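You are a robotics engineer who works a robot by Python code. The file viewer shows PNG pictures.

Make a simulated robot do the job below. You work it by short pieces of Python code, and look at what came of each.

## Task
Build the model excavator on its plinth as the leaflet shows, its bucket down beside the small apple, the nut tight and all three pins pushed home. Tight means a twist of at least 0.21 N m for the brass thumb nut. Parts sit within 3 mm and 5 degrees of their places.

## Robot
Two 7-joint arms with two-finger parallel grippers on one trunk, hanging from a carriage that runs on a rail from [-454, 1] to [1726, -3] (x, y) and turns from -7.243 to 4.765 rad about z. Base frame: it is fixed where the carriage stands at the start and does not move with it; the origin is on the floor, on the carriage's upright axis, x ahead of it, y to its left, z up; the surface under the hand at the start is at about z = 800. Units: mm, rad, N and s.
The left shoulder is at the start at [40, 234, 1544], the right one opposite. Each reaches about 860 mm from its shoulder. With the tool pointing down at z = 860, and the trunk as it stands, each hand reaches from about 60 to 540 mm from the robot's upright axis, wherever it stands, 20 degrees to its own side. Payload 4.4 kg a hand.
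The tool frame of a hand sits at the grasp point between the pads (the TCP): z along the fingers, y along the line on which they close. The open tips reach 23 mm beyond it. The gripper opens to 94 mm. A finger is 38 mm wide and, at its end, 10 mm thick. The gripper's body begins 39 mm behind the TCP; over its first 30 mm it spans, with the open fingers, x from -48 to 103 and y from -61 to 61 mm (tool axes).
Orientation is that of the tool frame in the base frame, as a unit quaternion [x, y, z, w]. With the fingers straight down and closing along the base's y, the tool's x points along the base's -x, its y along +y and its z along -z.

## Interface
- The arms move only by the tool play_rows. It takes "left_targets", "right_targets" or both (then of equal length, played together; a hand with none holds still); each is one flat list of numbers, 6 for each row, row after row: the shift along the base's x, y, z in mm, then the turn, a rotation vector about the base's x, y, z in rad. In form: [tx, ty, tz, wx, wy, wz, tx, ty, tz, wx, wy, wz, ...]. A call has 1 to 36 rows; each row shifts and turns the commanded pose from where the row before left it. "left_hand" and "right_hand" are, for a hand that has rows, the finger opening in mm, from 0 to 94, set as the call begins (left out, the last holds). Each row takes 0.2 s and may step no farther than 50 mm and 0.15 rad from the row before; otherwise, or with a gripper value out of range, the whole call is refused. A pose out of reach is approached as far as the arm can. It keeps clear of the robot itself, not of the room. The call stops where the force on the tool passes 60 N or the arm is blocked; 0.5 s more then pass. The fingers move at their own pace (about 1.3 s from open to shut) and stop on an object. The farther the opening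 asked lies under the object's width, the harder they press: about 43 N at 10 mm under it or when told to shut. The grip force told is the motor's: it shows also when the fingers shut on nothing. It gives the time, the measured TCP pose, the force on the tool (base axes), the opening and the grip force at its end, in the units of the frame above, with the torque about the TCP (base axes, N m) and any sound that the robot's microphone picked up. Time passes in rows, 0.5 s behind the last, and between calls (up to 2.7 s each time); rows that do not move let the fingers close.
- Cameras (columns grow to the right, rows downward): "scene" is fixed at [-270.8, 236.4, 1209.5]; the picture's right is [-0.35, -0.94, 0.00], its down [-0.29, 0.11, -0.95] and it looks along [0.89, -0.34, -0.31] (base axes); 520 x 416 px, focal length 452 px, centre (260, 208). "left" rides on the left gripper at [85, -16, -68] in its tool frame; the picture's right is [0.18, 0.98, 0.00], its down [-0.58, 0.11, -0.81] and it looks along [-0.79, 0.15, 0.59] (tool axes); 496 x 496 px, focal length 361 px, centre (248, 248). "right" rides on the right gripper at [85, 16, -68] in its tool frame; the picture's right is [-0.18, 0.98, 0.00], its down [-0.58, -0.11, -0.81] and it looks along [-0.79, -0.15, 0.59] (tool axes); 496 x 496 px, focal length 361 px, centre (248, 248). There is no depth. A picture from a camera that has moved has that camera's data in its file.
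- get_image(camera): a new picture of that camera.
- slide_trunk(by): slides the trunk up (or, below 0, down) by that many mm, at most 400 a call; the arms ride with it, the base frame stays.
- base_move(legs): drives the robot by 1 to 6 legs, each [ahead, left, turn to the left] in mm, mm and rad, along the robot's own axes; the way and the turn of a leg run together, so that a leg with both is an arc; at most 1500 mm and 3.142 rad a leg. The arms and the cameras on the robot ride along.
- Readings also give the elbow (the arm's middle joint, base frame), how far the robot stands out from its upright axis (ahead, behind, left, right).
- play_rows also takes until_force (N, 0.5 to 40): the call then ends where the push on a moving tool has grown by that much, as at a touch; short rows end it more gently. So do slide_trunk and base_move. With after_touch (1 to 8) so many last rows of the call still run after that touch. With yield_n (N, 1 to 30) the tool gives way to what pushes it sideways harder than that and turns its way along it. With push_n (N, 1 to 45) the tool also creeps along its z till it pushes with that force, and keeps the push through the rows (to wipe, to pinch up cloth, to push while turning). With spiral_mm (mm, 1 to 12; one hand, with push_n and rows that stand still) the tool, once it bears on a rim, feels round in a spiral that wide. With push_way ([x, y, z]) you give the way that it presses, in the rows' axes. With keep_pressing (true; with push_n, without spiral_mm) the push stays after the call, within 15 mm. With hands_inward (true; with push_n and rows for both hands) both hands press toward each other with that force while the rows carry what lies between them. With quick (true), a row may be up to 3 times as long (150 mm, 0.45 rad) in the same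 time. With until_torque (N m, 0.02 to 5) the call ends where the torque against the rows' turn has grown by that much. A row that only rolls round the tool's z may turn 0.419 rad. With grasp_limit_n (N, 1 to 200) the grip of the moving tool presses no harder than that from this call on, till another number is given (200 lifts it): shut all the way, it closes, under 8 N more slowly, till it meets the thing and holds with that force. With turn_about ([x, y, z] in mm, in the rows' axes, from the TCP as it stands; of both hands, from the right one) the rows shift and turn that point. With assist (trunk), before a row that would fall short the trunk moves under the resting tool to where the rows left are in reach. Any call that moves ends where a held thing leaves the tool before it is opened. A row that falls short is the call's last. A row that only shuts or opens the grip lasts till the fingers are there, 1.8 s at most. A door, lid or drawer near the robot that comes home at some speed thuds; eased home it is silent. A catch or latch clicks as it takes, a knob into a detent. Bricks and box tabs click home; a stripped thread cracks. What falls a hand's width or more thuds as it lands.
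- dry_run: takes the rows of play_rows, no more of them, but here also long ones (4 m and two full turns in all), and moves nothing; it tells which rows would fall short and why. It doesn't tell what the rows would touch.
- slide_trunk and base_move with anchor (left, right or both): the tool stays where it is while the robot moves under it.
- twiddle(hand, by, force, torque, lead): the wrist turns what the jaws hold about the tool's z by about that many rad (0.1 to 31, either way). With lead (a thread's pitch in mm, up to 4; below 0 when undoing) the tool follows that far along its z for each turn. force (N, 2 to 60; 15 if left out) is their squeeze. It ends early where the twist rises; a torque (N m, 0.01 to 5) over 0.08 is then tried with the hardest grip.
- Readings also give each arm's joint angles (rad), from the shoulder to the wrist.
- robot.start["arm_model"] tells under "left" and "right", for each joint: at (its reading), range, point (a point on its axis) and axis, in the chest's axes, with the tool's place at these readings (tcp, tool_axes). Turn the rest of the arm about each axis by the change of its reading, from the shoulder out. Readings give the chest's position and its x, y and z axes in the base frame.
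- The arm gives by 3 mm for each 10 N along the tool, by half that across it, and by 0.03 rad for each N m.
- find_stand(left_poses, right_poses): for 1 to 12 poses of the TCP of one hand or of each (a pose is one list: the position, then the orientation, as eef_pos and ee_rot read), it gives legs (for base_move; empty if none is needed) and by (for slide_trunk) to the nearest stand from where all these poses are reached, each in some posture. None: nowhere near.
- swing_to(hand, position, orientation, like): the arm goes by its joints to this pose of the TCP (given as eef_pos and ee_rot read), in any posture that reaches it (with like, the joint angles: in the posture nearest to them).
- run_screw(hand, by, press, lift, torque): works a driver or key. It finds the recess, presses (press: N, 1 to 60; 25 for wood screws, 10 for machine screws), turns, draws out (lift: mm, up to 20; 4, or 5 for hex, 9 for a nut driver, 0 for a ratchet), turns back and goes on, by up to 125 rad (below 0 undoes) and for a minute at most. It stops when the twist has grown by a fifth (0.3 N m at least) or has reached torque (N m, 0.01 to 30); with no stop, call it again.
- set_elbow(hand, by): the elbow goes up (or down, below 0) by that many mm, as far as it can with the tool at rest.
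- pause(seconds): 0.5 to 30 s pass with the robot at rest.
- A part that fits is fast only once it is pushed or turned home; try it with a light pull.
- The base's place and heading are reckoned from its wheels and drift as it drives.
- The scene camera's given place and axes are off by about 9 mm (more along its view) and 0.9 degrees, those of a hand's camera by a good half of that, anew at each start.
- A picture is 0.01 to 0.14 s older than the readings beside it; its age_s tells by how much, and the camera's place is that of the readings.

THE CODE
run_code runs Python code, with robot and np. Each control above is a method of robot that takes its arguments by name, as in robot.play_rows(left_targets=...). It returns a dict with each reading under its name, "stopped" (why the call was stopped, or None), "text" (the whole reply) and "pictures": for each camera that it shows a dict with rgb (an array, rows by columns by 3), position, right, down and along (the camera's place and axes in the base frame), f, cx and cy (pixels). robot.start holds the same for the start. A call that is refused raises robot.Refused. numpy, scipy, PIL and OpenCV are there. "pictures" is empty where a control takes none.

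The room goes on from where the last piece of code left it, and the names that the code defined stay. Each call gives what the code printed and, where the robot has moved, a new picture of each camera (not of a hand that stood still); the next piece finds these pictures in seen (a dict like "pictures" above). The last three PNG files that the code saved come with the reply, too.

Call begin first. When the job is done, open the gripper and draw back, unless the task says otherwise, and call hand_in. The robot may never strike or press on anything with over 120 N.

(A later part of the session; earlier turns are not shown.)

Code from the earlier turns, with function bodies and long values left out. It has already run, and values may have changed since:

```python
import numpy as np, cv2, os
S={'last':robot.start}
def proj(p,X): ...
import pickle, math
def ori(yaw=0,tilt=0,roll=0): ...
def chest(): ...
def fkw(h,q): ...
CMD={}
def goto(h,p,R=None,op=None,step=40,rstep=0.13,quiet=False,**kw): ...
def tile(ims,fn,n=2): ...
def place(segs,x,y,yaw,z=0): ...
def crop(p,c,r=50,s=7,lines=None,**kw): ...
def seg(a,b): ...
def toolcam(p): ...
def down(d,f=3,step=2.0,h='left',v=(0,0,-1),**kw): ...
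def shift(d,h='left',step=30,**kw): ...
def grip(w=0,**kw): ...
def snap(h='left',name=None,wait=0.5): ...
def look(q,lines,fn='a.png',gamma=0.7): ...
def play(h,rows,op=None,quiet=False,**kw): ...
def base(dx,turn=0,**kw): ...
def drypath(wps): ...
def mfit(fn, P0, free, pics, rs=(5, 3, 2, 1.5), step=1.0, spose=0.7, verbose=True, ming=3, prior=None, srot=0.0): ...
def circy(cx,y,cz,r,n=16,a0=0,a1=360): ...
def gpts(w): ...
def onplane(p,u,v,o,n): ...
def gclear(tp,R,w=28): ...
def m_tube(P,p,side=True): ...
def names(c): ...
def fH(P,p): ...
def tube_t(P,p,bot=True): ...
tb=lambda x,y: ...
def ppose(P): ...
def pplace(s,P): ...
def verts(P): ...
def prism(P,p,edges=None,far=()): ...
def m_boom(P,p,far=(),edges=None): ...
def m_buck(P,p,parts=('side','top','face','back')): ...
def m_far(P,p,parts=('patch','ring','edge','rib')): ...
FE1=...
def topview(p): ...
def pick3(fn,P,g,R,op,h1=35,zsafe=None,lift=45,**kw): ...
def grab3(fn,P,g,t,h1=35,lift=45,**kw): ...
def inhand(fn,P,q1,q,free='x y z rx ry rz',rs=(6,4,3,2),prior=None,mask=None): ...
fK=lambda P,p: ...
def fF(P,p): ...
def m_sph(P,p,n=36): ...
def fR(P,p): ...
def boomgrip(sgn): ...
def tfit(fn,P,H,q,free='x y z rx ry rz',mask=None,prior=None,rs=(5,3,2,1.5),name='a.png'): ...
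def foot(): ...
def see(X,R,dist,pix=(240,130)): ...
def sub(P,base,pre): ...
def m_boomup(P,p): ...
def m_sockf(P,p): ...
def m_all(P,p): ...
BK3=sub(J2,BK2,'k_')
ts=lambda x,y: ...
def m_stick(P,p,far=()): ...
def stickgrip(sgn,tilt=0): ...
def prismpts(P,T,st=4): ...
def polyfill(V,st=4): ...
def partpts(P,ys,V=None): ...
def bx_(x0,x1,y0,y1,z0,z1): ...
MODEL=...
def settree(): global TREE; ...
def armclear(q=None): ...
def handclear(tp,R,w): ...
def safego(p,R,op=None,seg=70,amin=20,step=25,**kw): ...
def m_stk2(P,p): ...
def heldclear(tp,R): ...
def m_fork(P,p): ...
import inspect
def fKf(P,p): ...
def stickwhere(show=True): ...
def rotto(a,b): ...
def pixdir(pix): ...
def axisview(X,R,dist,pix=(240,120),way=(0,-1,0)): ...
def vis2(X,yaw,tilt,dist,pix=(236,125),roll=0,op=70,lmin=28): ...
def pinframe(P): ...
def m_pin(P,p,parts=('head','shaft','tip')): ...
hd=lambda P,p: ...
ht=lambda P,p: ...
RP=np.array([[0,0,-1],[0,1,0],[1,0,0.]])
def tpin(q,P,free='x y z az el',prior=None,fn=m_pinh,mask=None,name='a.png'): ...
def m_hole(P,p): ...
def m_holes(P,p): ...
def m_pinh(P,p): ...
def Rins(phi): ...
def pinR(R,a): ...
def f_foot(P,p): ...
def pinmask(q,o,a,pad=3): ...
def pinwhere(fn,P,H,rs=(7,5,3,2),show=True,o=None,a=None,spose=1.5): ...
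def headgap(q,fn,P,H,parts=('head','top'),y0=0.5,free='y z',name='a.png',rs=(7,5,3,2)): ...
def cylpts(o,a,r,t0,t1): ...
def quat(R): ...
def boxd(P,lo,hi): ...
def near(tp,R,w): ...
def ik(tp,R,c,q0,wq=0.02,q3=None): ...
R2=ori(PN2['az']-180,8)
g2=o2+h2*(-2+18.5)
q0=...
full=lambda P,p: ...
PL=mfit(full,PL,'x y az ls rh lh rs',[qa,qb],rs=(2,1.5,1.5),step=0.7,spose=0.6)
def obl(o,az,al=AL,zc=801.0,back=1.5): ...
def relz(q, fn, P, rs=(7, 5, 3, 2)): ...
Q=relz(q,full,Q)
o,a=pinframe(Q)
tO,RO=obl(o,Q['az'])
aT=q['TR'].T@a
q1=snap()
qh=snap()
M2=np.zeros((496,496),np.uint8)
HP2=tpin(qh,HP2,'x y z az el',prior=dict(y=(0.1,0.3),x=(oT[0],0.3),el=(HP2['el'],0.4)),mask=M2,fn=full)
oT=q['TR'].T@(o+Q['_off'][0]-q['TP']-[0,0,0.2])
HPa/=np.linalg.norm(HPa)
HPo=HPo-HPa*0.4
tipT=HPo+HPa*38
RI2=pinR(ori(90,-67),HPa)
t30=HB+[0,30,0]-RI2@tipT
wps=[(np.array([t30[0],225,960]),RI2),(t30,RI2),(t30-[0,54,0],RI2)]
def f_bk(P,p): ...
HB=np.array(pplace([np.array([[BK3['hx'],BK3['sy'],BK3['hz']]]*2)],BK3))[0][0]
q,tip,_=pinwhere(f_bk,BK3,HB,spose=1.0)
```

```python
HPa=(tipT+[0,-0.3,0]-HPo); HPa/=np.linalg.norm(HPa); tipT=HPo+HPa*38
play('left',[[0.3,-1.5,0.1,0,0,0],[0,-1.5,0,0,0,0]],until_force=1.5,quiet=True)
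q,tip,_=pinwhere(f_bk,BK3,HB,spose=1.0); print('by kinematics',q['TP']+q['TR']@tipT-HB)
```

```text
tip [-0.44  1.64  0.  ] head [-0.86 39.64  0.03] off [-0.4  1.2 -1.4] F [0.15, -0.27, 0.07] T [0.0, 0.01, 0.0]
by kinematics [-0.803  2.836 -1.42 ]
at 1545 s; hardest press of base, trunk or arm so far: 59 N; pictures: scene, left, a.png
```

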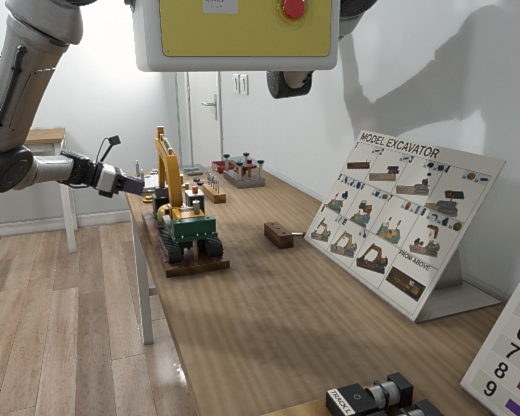

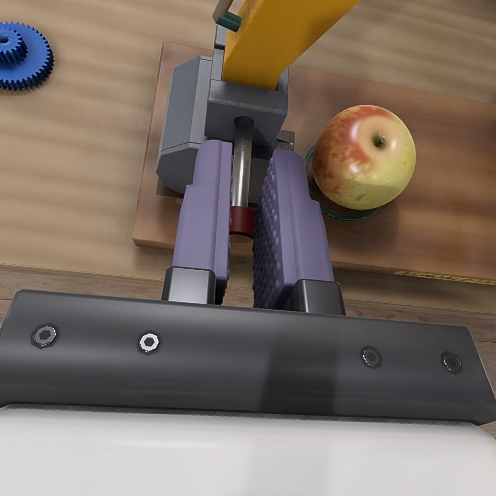

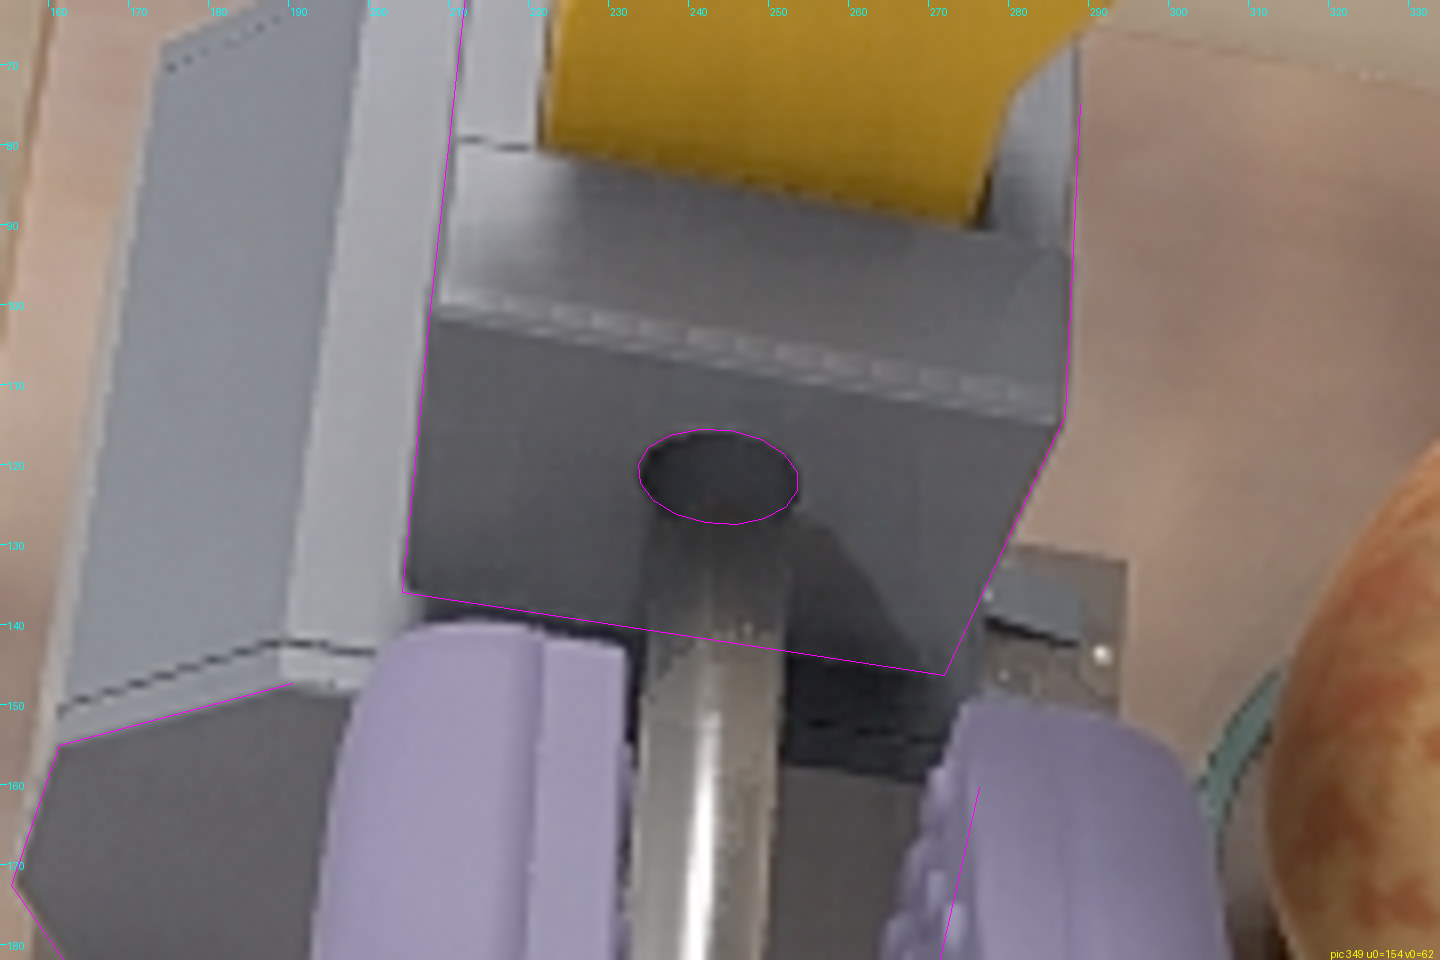

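```python
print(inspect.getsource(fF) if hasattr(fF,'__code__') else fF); print({k:(round(float(v),2) if np.isscalar(v) else '') for k,v in FE1.items()})
qb0=q
r=down(7,1.5,step=0.5,v=(0.03,-1,0.02)); print(r['stopped'])
q,tip,_=pinwhere(f_bk,BK3,HB,spose=1.0); print('by kinematics',q['TP']+q['TR']@tipT-HB)
look(q,fF(FE1,q),'b.png')
```

```text
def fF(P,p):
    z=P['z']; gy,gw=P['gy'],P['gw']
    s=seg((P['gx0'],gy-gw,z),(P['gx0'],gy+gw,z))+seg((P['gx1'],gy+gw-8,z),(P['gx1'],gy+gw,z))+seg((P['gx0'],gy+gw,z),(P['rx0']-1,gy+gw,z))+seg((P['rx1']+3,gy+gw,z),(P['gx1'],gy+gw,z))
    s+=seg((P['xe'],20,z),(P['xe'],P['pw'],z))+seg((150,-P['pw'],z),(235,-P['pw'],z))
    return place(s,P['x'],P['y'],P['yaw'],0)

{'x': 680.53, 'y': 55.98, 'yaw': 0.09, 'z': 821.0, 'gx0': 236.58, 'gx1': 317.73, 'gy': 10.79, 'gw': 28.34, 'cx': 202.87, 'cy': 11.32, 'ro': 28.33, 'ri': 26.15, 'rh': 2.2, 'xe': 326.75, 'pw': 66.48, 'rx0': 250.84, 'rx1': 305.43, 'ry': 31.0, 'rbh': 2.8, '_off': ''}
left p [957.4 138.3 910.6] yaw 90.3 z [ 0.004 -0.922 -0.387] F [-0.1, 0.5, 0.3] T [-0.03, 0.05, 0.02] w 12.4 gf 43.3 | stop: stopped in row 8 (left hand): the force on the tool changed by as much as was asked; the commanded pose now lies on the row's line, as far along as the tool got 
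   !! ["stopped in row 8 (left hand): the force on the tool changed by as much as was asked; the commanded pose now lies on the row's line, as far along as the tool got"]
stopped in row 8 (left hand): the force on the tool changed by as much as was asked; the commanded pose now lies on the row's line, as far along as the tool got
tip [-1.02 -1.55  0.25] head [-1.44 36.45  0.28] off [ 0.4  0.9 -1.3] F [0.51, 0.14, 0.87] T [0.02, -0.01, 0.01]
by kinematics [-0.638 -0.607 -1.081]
at 1548 s; hardest press of base, trunk or arm so far: 59 N; pictures: scene, left, a.png, b.png
```

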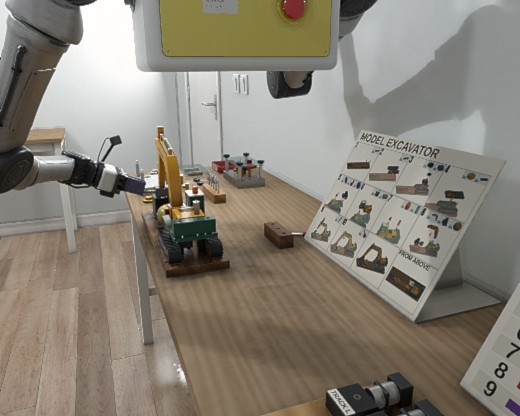

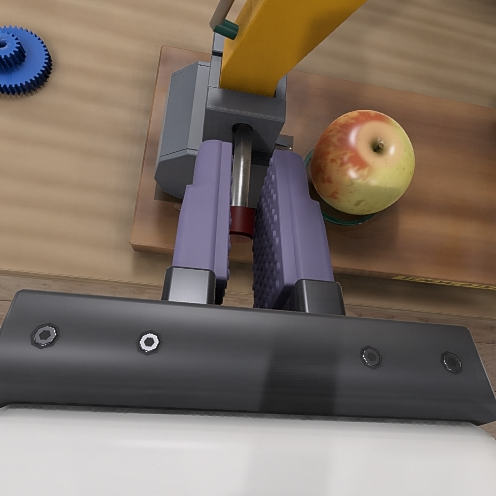

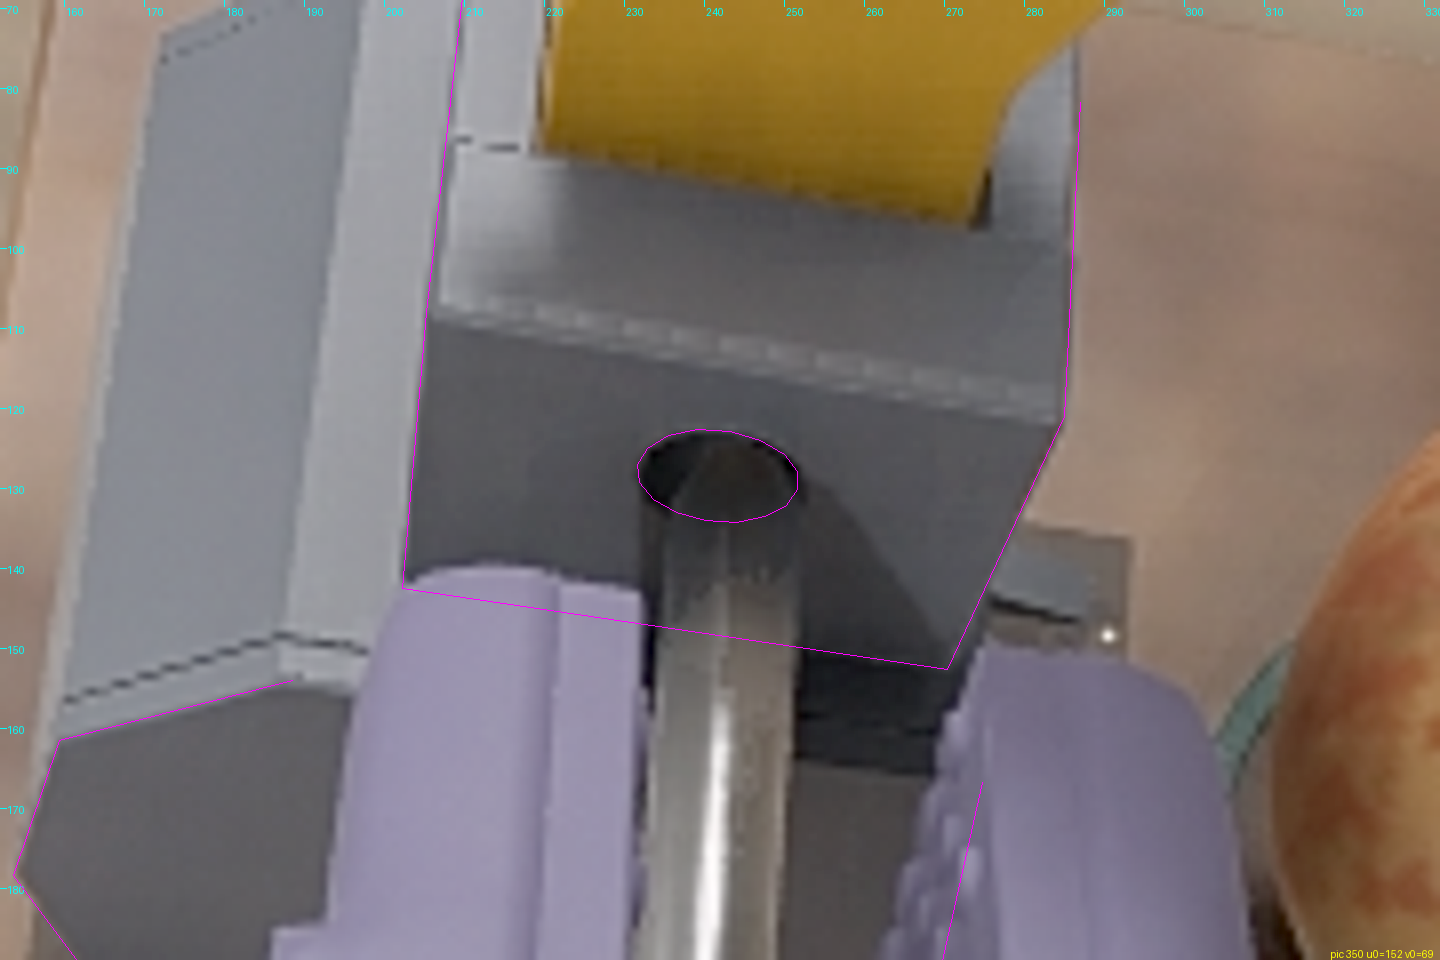

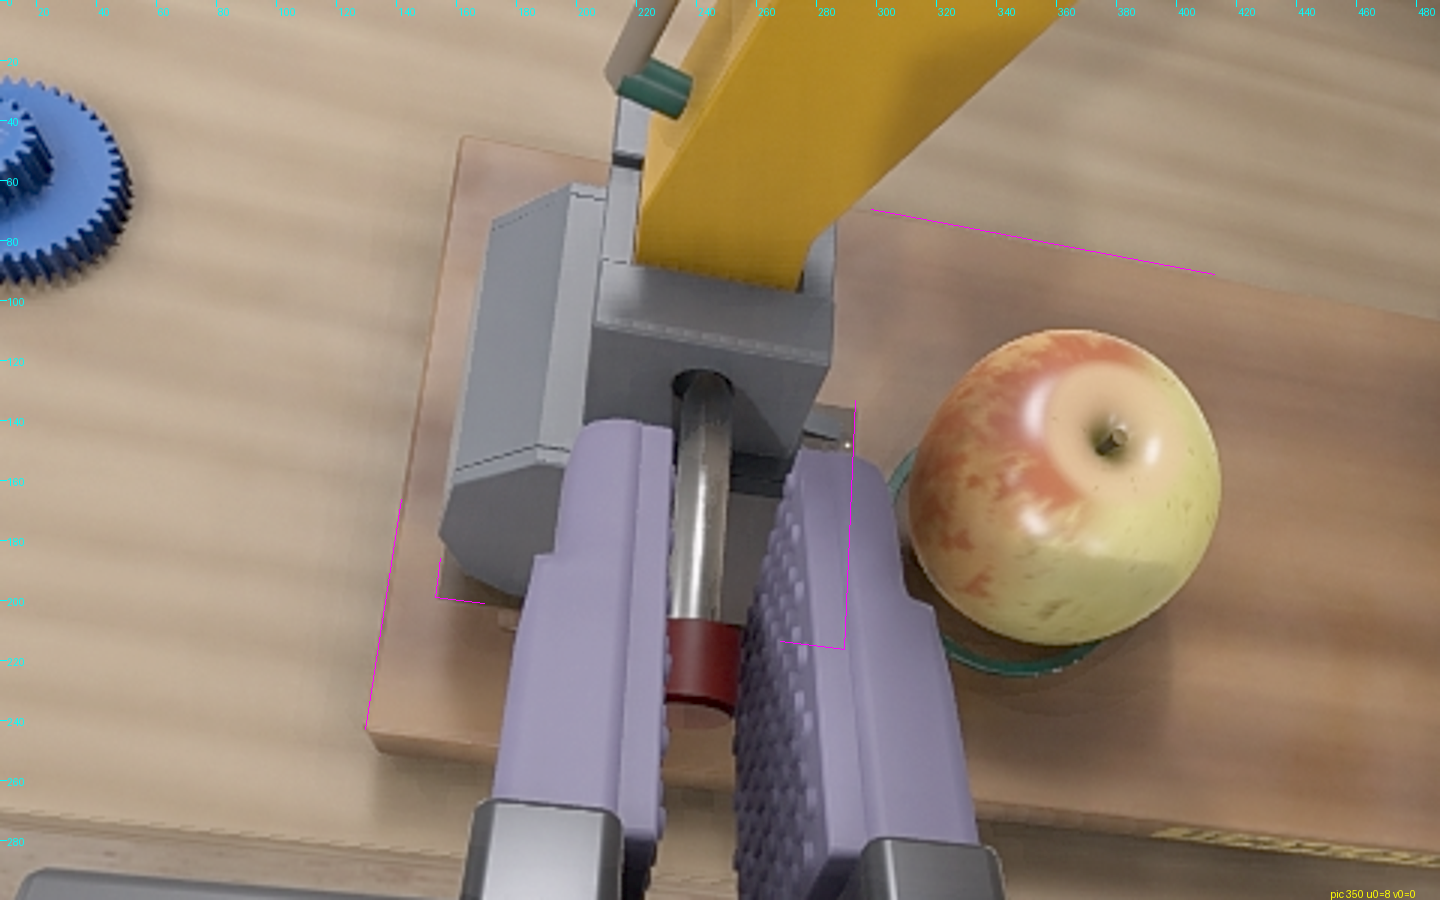

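```python
def f_pl(P,p):
    z=P['z']; s=seg((P['xe'],-P['pw'],z),(P['xe'],P['pw'],z))+seg((130,-P['pw'],z),(230,-P['pw'],z))+seg((305,-P['pw'],z),(P['xe'],-P['pw'],z))+seg((295,P['pw'],z),(P['xe'],P['pw'],z))
    return place(s,P['x'],P['y'],P['yaw'],0)
def bshift(q):
    Qp=mfit(f_pl,FE1,'',[q],rs=(5,3,2),spose=0.8,verbose=False); q2=dict(q,position=q['position']-Qp['_off'][0])
    Qb=mfit(f_bk,BK3,'x y',[q2],rs=(5,3,2),spose=0,verbose=False,step=0.7); print('bucket vs plinth',round(Qb['x']-BK3['x'],2),round(Qb['y']-BK3['y'],2),'pl off',Qp['_off'][0].round(1))
bshift(qb0); bshift(q)
play('left',[[0.7,0.3,1.3,0,0,0]],quiet=True)
q,tip,_=pinwhere(f_bk,BK3,HB,spose=1.0); print('by kinematics',q['TP']+q['TR']@tipT-HB); bshift(q)
r=down(6,1.5,step=0.5,v=(0,-1,0)); print(r['stopped'])
q,tip,_=pinwhere(f_bk,BK3,HB,spose=1.0); print('by kinematics',q['TP']+q['TR']@tipT-HB); bshift(q)
```

```text
bucket vs plinth 0.7 1.14 pl off [-1.   0.8 -0.2]
bucket vs plinth 0.31 1.08 pl off [ 0.1  0.2 -0.6]
tip [-0.22 -1.83  1.32] head [-0.39 36.17  1.41] off [-0.1  1.5 -1.1] F [-0.02, 0.0, -0.12] T [-0.03, -0.02, 0.02]
by kinematics [-0.332 -0.292  0.223]
bucket vs plinth 0.32 1.13 pl off [-0.4  1.   0. ]
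left p [957.1 132.8 913.2] yaw 90.1 z [ 0.002 -0.922 -0.388] F [0.2, 0.3, -0.6] T [-0.02, 0.01, 0.0] w 12.4 gf 43.0 | stop: None 
None
tip [-0.08 -6.77  1.98] head [-0.28 31.23  1.98] off [ 0.3  1.3 -1.3] F [0.06, 0.13, -0.05] T [0.03, -0.02, -0.01]
by kinematics [ 0.236 -5.484  0.699]
bucket vs plinth 0.3 1.3 pl off [0.  0.6 0.1]
at 1552 s; hardest press of base, trunk or arm so far: 59 N; pictures: scene, left, a.png
```

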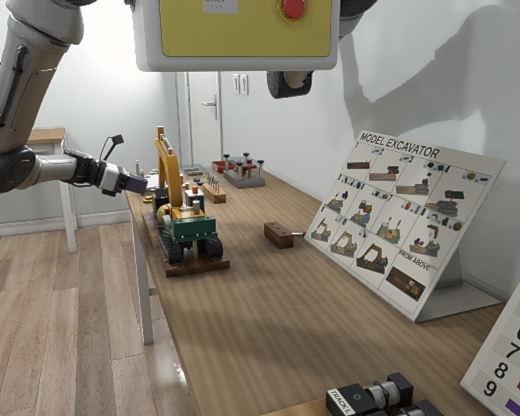

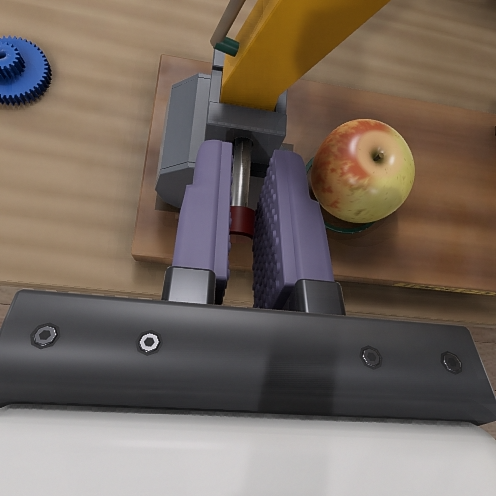

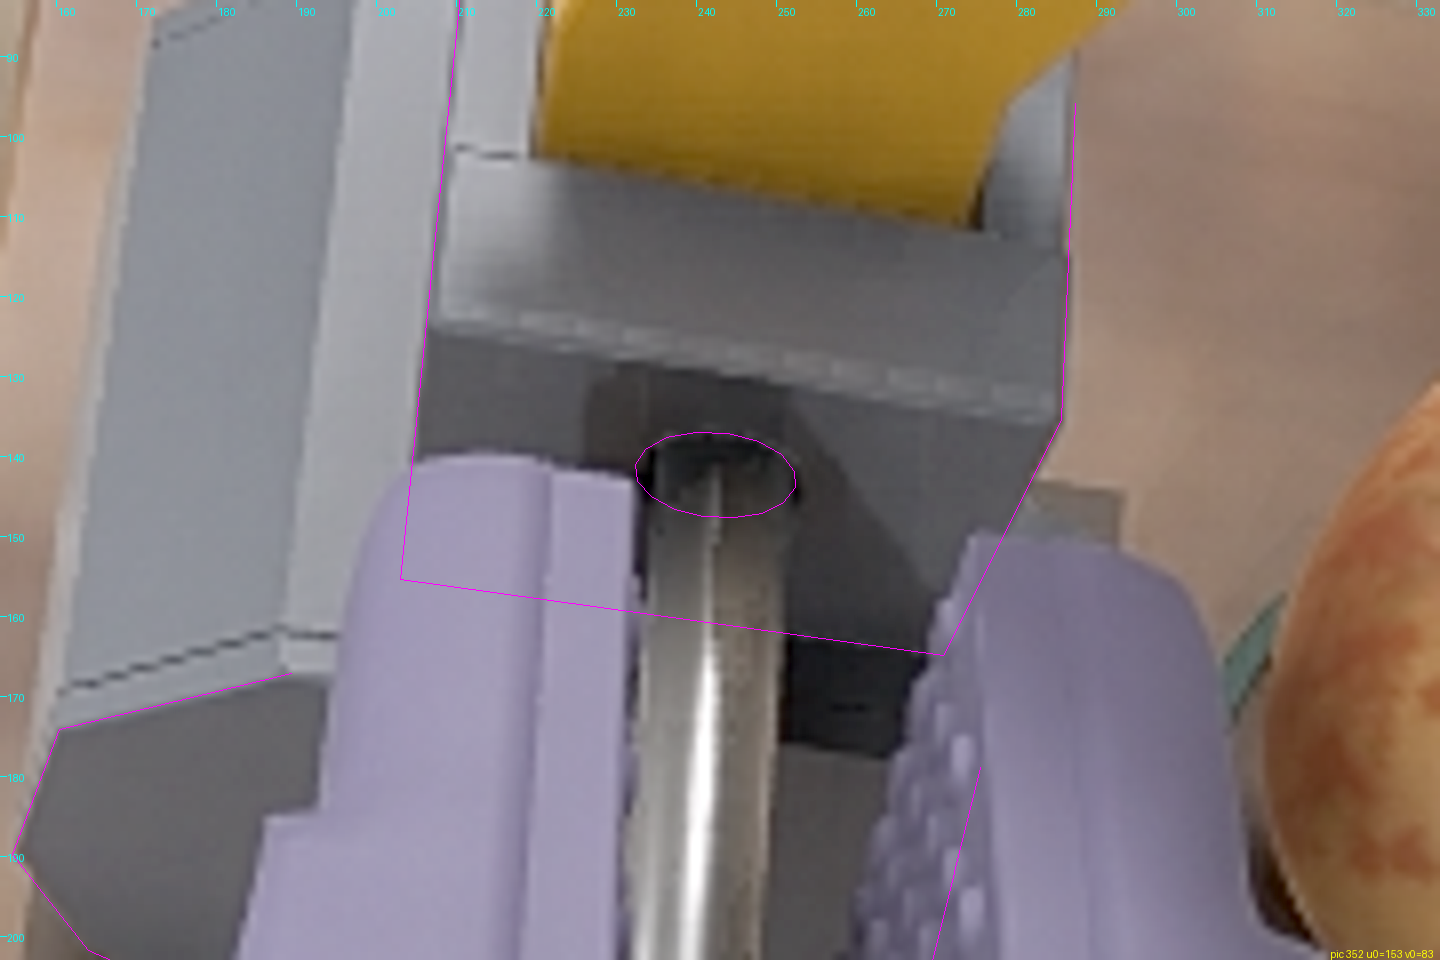

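```python
for d in(10,11):
    r=down(d,1.5,step=0.5,v=(0,-1,-0.02)); print(r['stopped'])
    q,tip,_=pinwhere(f_bk,BK3,HB,spose=1.0); print('by kinematics',q['TP']+q['TR']@tipT-HB); bshift(q)
    if r['stopped'] or np.linalg.norm(np.array(S['last']['left_mean force'])-[0,0,-0.15])>0.7: break
```

```text
left p [956.6 122.1 912.1] yaw 90.1 z [ 0.001 -0.921 -0.389] F [0.4, 1.0, -0.4] T [-0.02, -0.01, 0.04] w 12.4 gf 42.8 | stop: None 
None
tip [ -0.44 -16.98   1.4 ] head [-0.63 21.02  1.46] off [-1.   0.6 -2. ] F [0.17, -0.05, 0.11] T [0.01, -0.01, -0.01]
by kinematics [ -1.394 -16.369  -0.595]
bucket vs plinth -0.21 1.41 pl off [-0.8 -0.3 -0.8]
left p [958.3 109.6 913. ] yaw 90.0 z [-0.001 -0.922 -0.387] F [0.2, -0.8, -0.2] T [-0.03, 0.04, 0.02] w 12.4 gf 43.3 | stop: None 
None
tip [  0.53 -29.46   0.85] head [0.36 8.54 0.87] off [ 0.2  1.  -0.7] F [0.41, -0.36, 0.26] T [0.01, 0.01, -0.01]
by kinematics [  0.688 -28.468   0.107]
bucket vs plinth -0.21 1.35 pl off [ 0.3 -0.1  0.1]
at 1562 s; hardest press of base, trunk or arm so far: 59 N; pictures: scene, left, a.png
```

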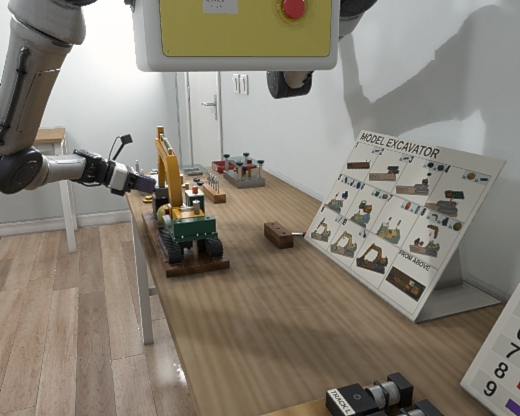

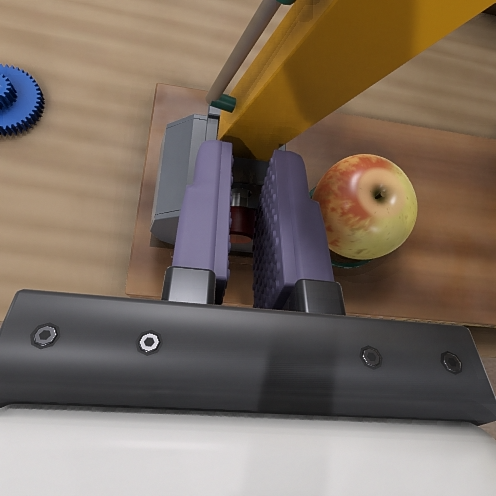

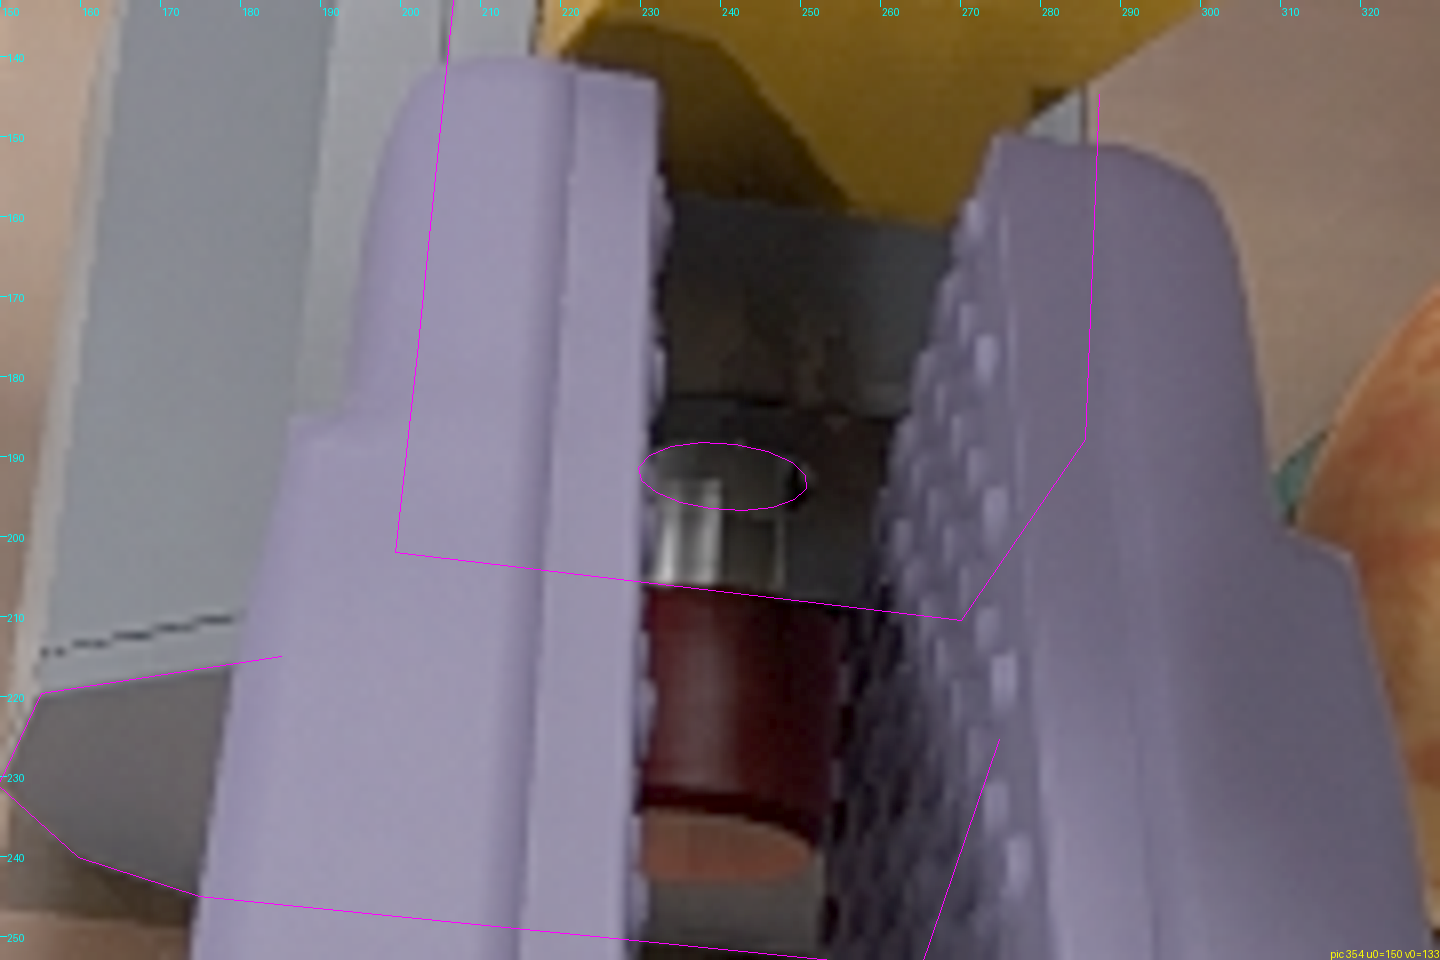

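```python
grip(20); shift([0,30,0],step=4,quiet=True)
q=snap(); g=headgap(q,f_bk,BK3,HB,y0=8.5,name='b.png'); bshift(q)
grip(0,quiet=True)
CN=np.array([18.5,0,23.])
tp=HB+[0,g[1]+10.4+5,1.0]-RI2@CN; print(tp,handclear(tp,RI2,0),handclear(tp-[0,14,0],RI2,0))
goto('left',[tp[0],CMD['left'][0][1]+3,tp[2]],RI2,step=6,quiet=True)
goto('left',tp,RI2,step=3,quiet=True,until_force=1.5)
q=snap(); g=headgap(q,f_bk,BK3,HB,parts=('under',),y0=g[1]); bshift(q); print('corner',q['TP']+q['TR']@CN-HB)
```

```text
left p [958.1 109.7 912.9] yaw 90.0 z [-0.001 -0.922 -0.387] F [0.3, -0.2, -0.5] T [0.02, 0.0, 0.03] w 20.2 gf 0.0 | stop: None 
head rel hole [0.   8.92 0.47] off [-0.3  1.5 -1.4]
bucket vs plinth -0.05 1.43 pl off [-0.2  0.5 -0.2]
[957.482 137.673 885.339] (np.float64(22.9), np.float64(64.3)) (np.float64(10.1), np.float64(51.0))
head rel hole [ 0.    8.25 -0.71] off [-0.5  1.5 -2. ]
bucket vs plinth 0.14 1.47 pl off [-0.6  0.7 -0.5]
corner [-0.858 24.788  3.121]
at 1569 s; hardest press of base, trunk or arm so far: 59 N; pictures: scene, left, b.png, a.png
```

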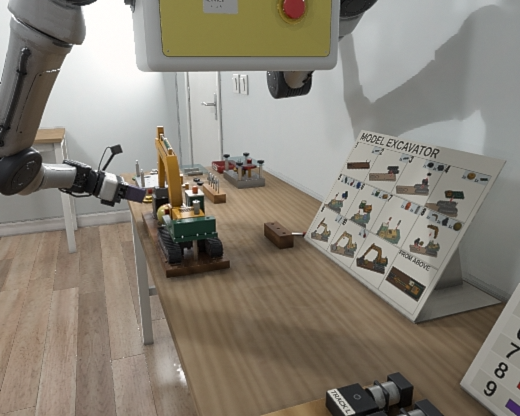

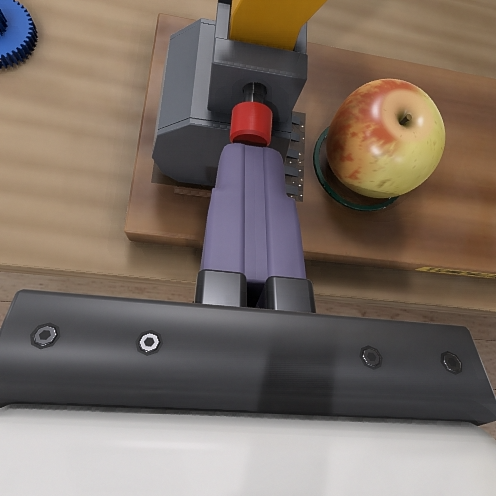

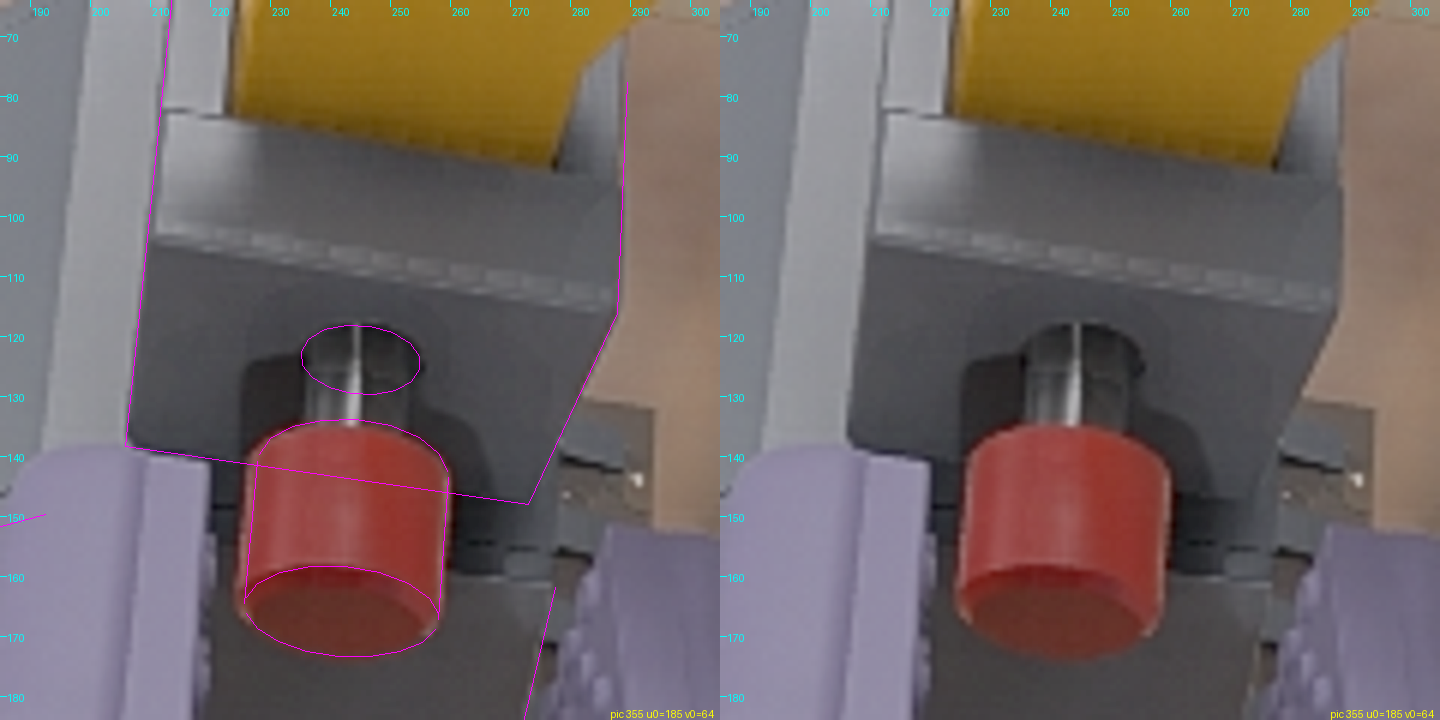

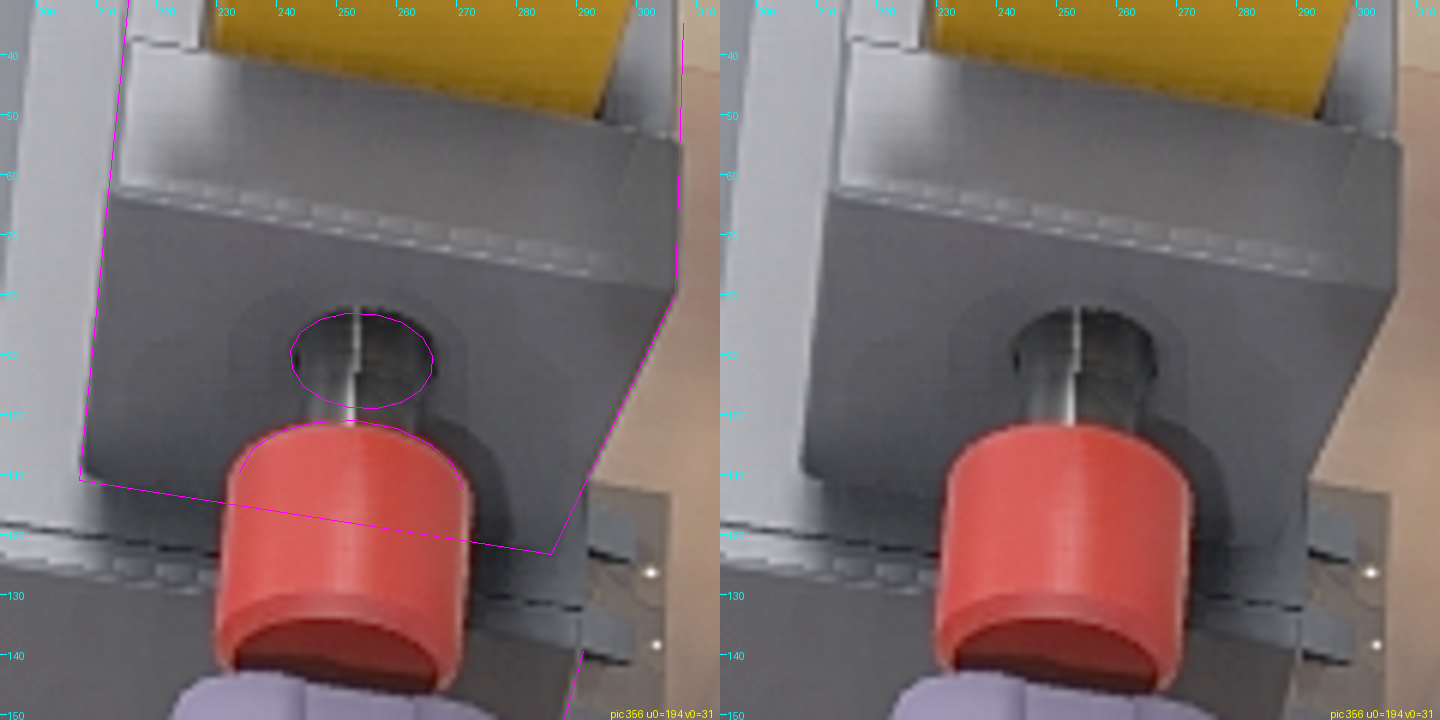

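```python
r=down(10,1.5,step=0.5,v=(0,-1,-0.1)); print(r['stopped'])
q=snap(); g=headgap(q,f_bk,BK3,HB,parts=('under',),y0=2.8,free='y'); bshift(q); print('corner',q['TP']+q['TR']@CN-HB,S['last']['left_mean force'])
```

```text
left p [957.2 127.5 884.9] yaw 90.0 z [-0.001 -0.922 -0.387] F [0.2, 0.6, -0.3] T [0.01, 0.01, -0.03] w 0.1 gf 29.8 | stop: None 
None
head rel hole [ 0.    0.97 -0.6 ] off [-0.9  0.8 -1.4]
bucket vs plinth -0.0 1.46 pl off [-0.8 -0.3 -0.4]
corner [-1.716 13.46   1.043] [-0.14, 0.08, 0.13]
at 1574 s; hardest press of base, trunk or arm so far: 59 N; pictures: scene, left, a.png
```

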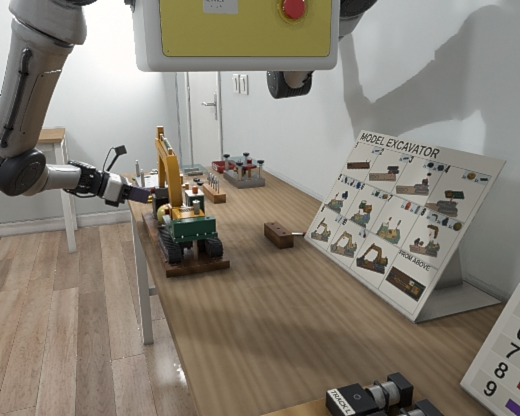

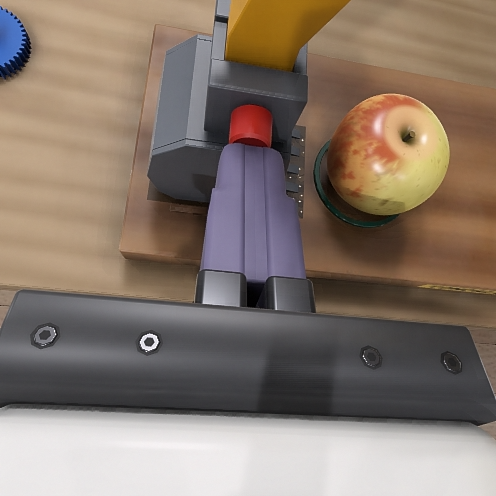

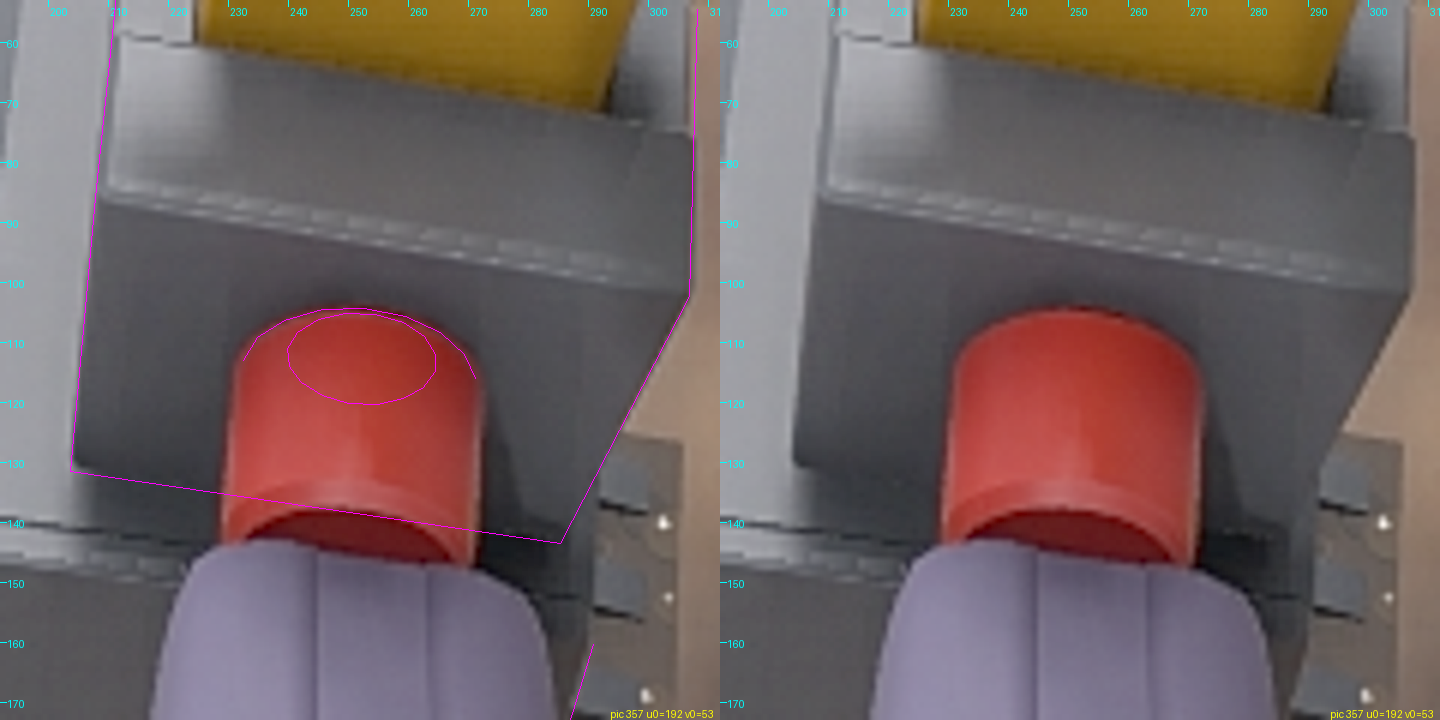

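```python
for k in range(4):
    r=down(0.6,1.5,step=0.3,v=(0,-1,0),quiet=True)
    q=snap(); g0=g; g=headgap(q,f_bk,BK3,HB,parts=('under',),y0=0.3,free='y'); bshift(q); print('corner',q['TP']+q['TR']@CN-HB,S['last']['left_mean force'],r['stopped'])
    if r['stopped'] or S['last']['left_mean force'][1]>0.6 or (g[1]<0.45 and g0[1]-g[1]<0.12): break
```

```text
head rel hole [ 0.   -0.01 -0.6 ] off [-0.6  1.6 -1.3]
bucket vs plinth -0.0 1.45 pl off [-0.5  0.6  0. ]
corner [-1.806 13.372  1.206] [-0.41, -0.18, 0.25] None
head rel hole [ 0.  -0.6 -0.6] off [ 0.8  0.2 -1.3]
bucket vs plinth 0.15 1.19 pl off [ 0.7 -0.5 -0.2]
corner [ 0.088 11.158  0.974] [-0.08, 0.19, 0.17] None
head rel hole [ 0.  -0.6 -0.6] off [ 0.8  0.1 -1.3]
bucket vs plinth 0.15 1.17 pl off [ 0.7 -0.5 -0.2]
corner [ 0.088 11.162  0.971] [-0.21, 0.58, -0.07] None
at 1578 s; hardest press of base, trunk or arm so far: 59 N; pictures: scene, a.png
```

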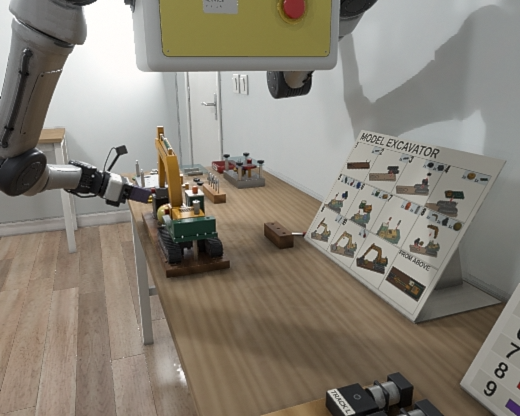

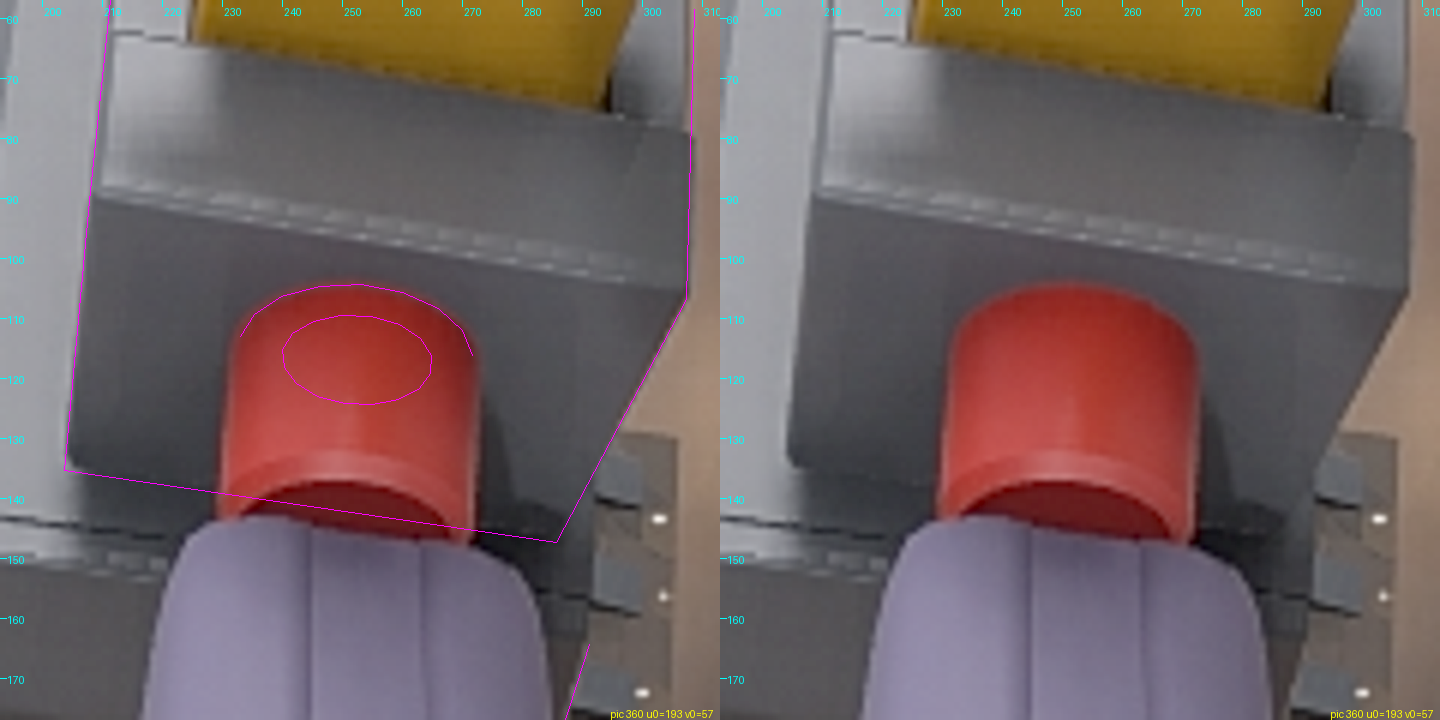

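```python
MODEL.append(cylpts(HB,(0,1,0),6.5,0,10.6)); settree()
shift([0,25,0],step=5,quiet=True)
safego([958,230,980],RI2,op=20)
base(-230)
safego([600,230,1040],ori(20,-10))
safego([560,200,1060],ori(-30,0))
safego([550,80,1080],ori(-90,0))
safego([570,-120,1040],ori(-135,0))
q_=np.array(S['last']['left_joint angles']); c_,C_=chest(); print(c_)
for dx in(100,130,150):
    p_,R_,pts=fkw('left',q_); P=pts+[dx,0,0]; print(dx,[round(TREE.query(a+np.linspace(0,1,30)[:,None]*(b-a))[0].min()-r_) for a,b,r_ in[(P[1],P[3],62),(P[3],P[5],48)]],handclear(p_+[dx,0,0],R_,20), ik(g2,R2,c_+[dx,0,-15],q0)[1:3])
```

```text
at [958. 230. 980.] hand 35.8 arm [325, 252] q [0.346, 0.721, -0.552, 1.494, 1.967, -1.213, 1.623]
left p [725.6 228.8 979.7] yaw 89.9 z [-0.002 -0.922 -0.388] F [-1.0, 0.3, -1.1] T [0.0, -0.02, 0.05] w 20.0 gf 0.0 | stop: None 
left q [0.344, 0.721, -0.55, 1.494, 1.967, -1.213, 1.621] elbow [417.6, 467.8, 1096.1] out [695.0, 94.0, 551.0, 319.0] base [255.6, -0.6, -0.002] chest [251.9, -0.9, 1361.8]
['hardest press of base, trunk or arm so far: 59 N']
at [ 600.  230. 1040.] hand 119.4 arm [433, 231] q [0.627, 0.913, -0.958, 2.21, 1.206, -1.737, 1.459]
at [ 560.  200. 1060.] hand 146.1 arm [431, 266] q [0.705, 0.904, -1.117, 2.436, 1.04, -1.765, 0.831]
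at [ 550.   80. 1080.] hand 131.4 arm [350, 258] q [1.084, 0.546, -1.503, 2.375, 1.143, -1.735, 0.204]
at [ 570. -120. 1040.] hand 113.7 arm [196, 190] q [1.143, -0.003, -1.648, 1.831, 1.145, -1.618, -0.517]
[ 252.9    0.2 1360.1]
100 [155, 134] (np.float64(131.1), np.float64(109.5)) (np.float64(103.84847798269894), [134, 69])
130 [150, 124] (np.float64(126.7), np.float64(98.6)) (np.float64(91.78536815776957), [121, 65])
150 [148, 120] (np.float64(126.4), np.float64(94.9)) (np.float64(83.74335230142643), [113, 62])
at 1598 s; hardest press of base, trunk or arm so far: 59 N; pictures: scene, right, left
```

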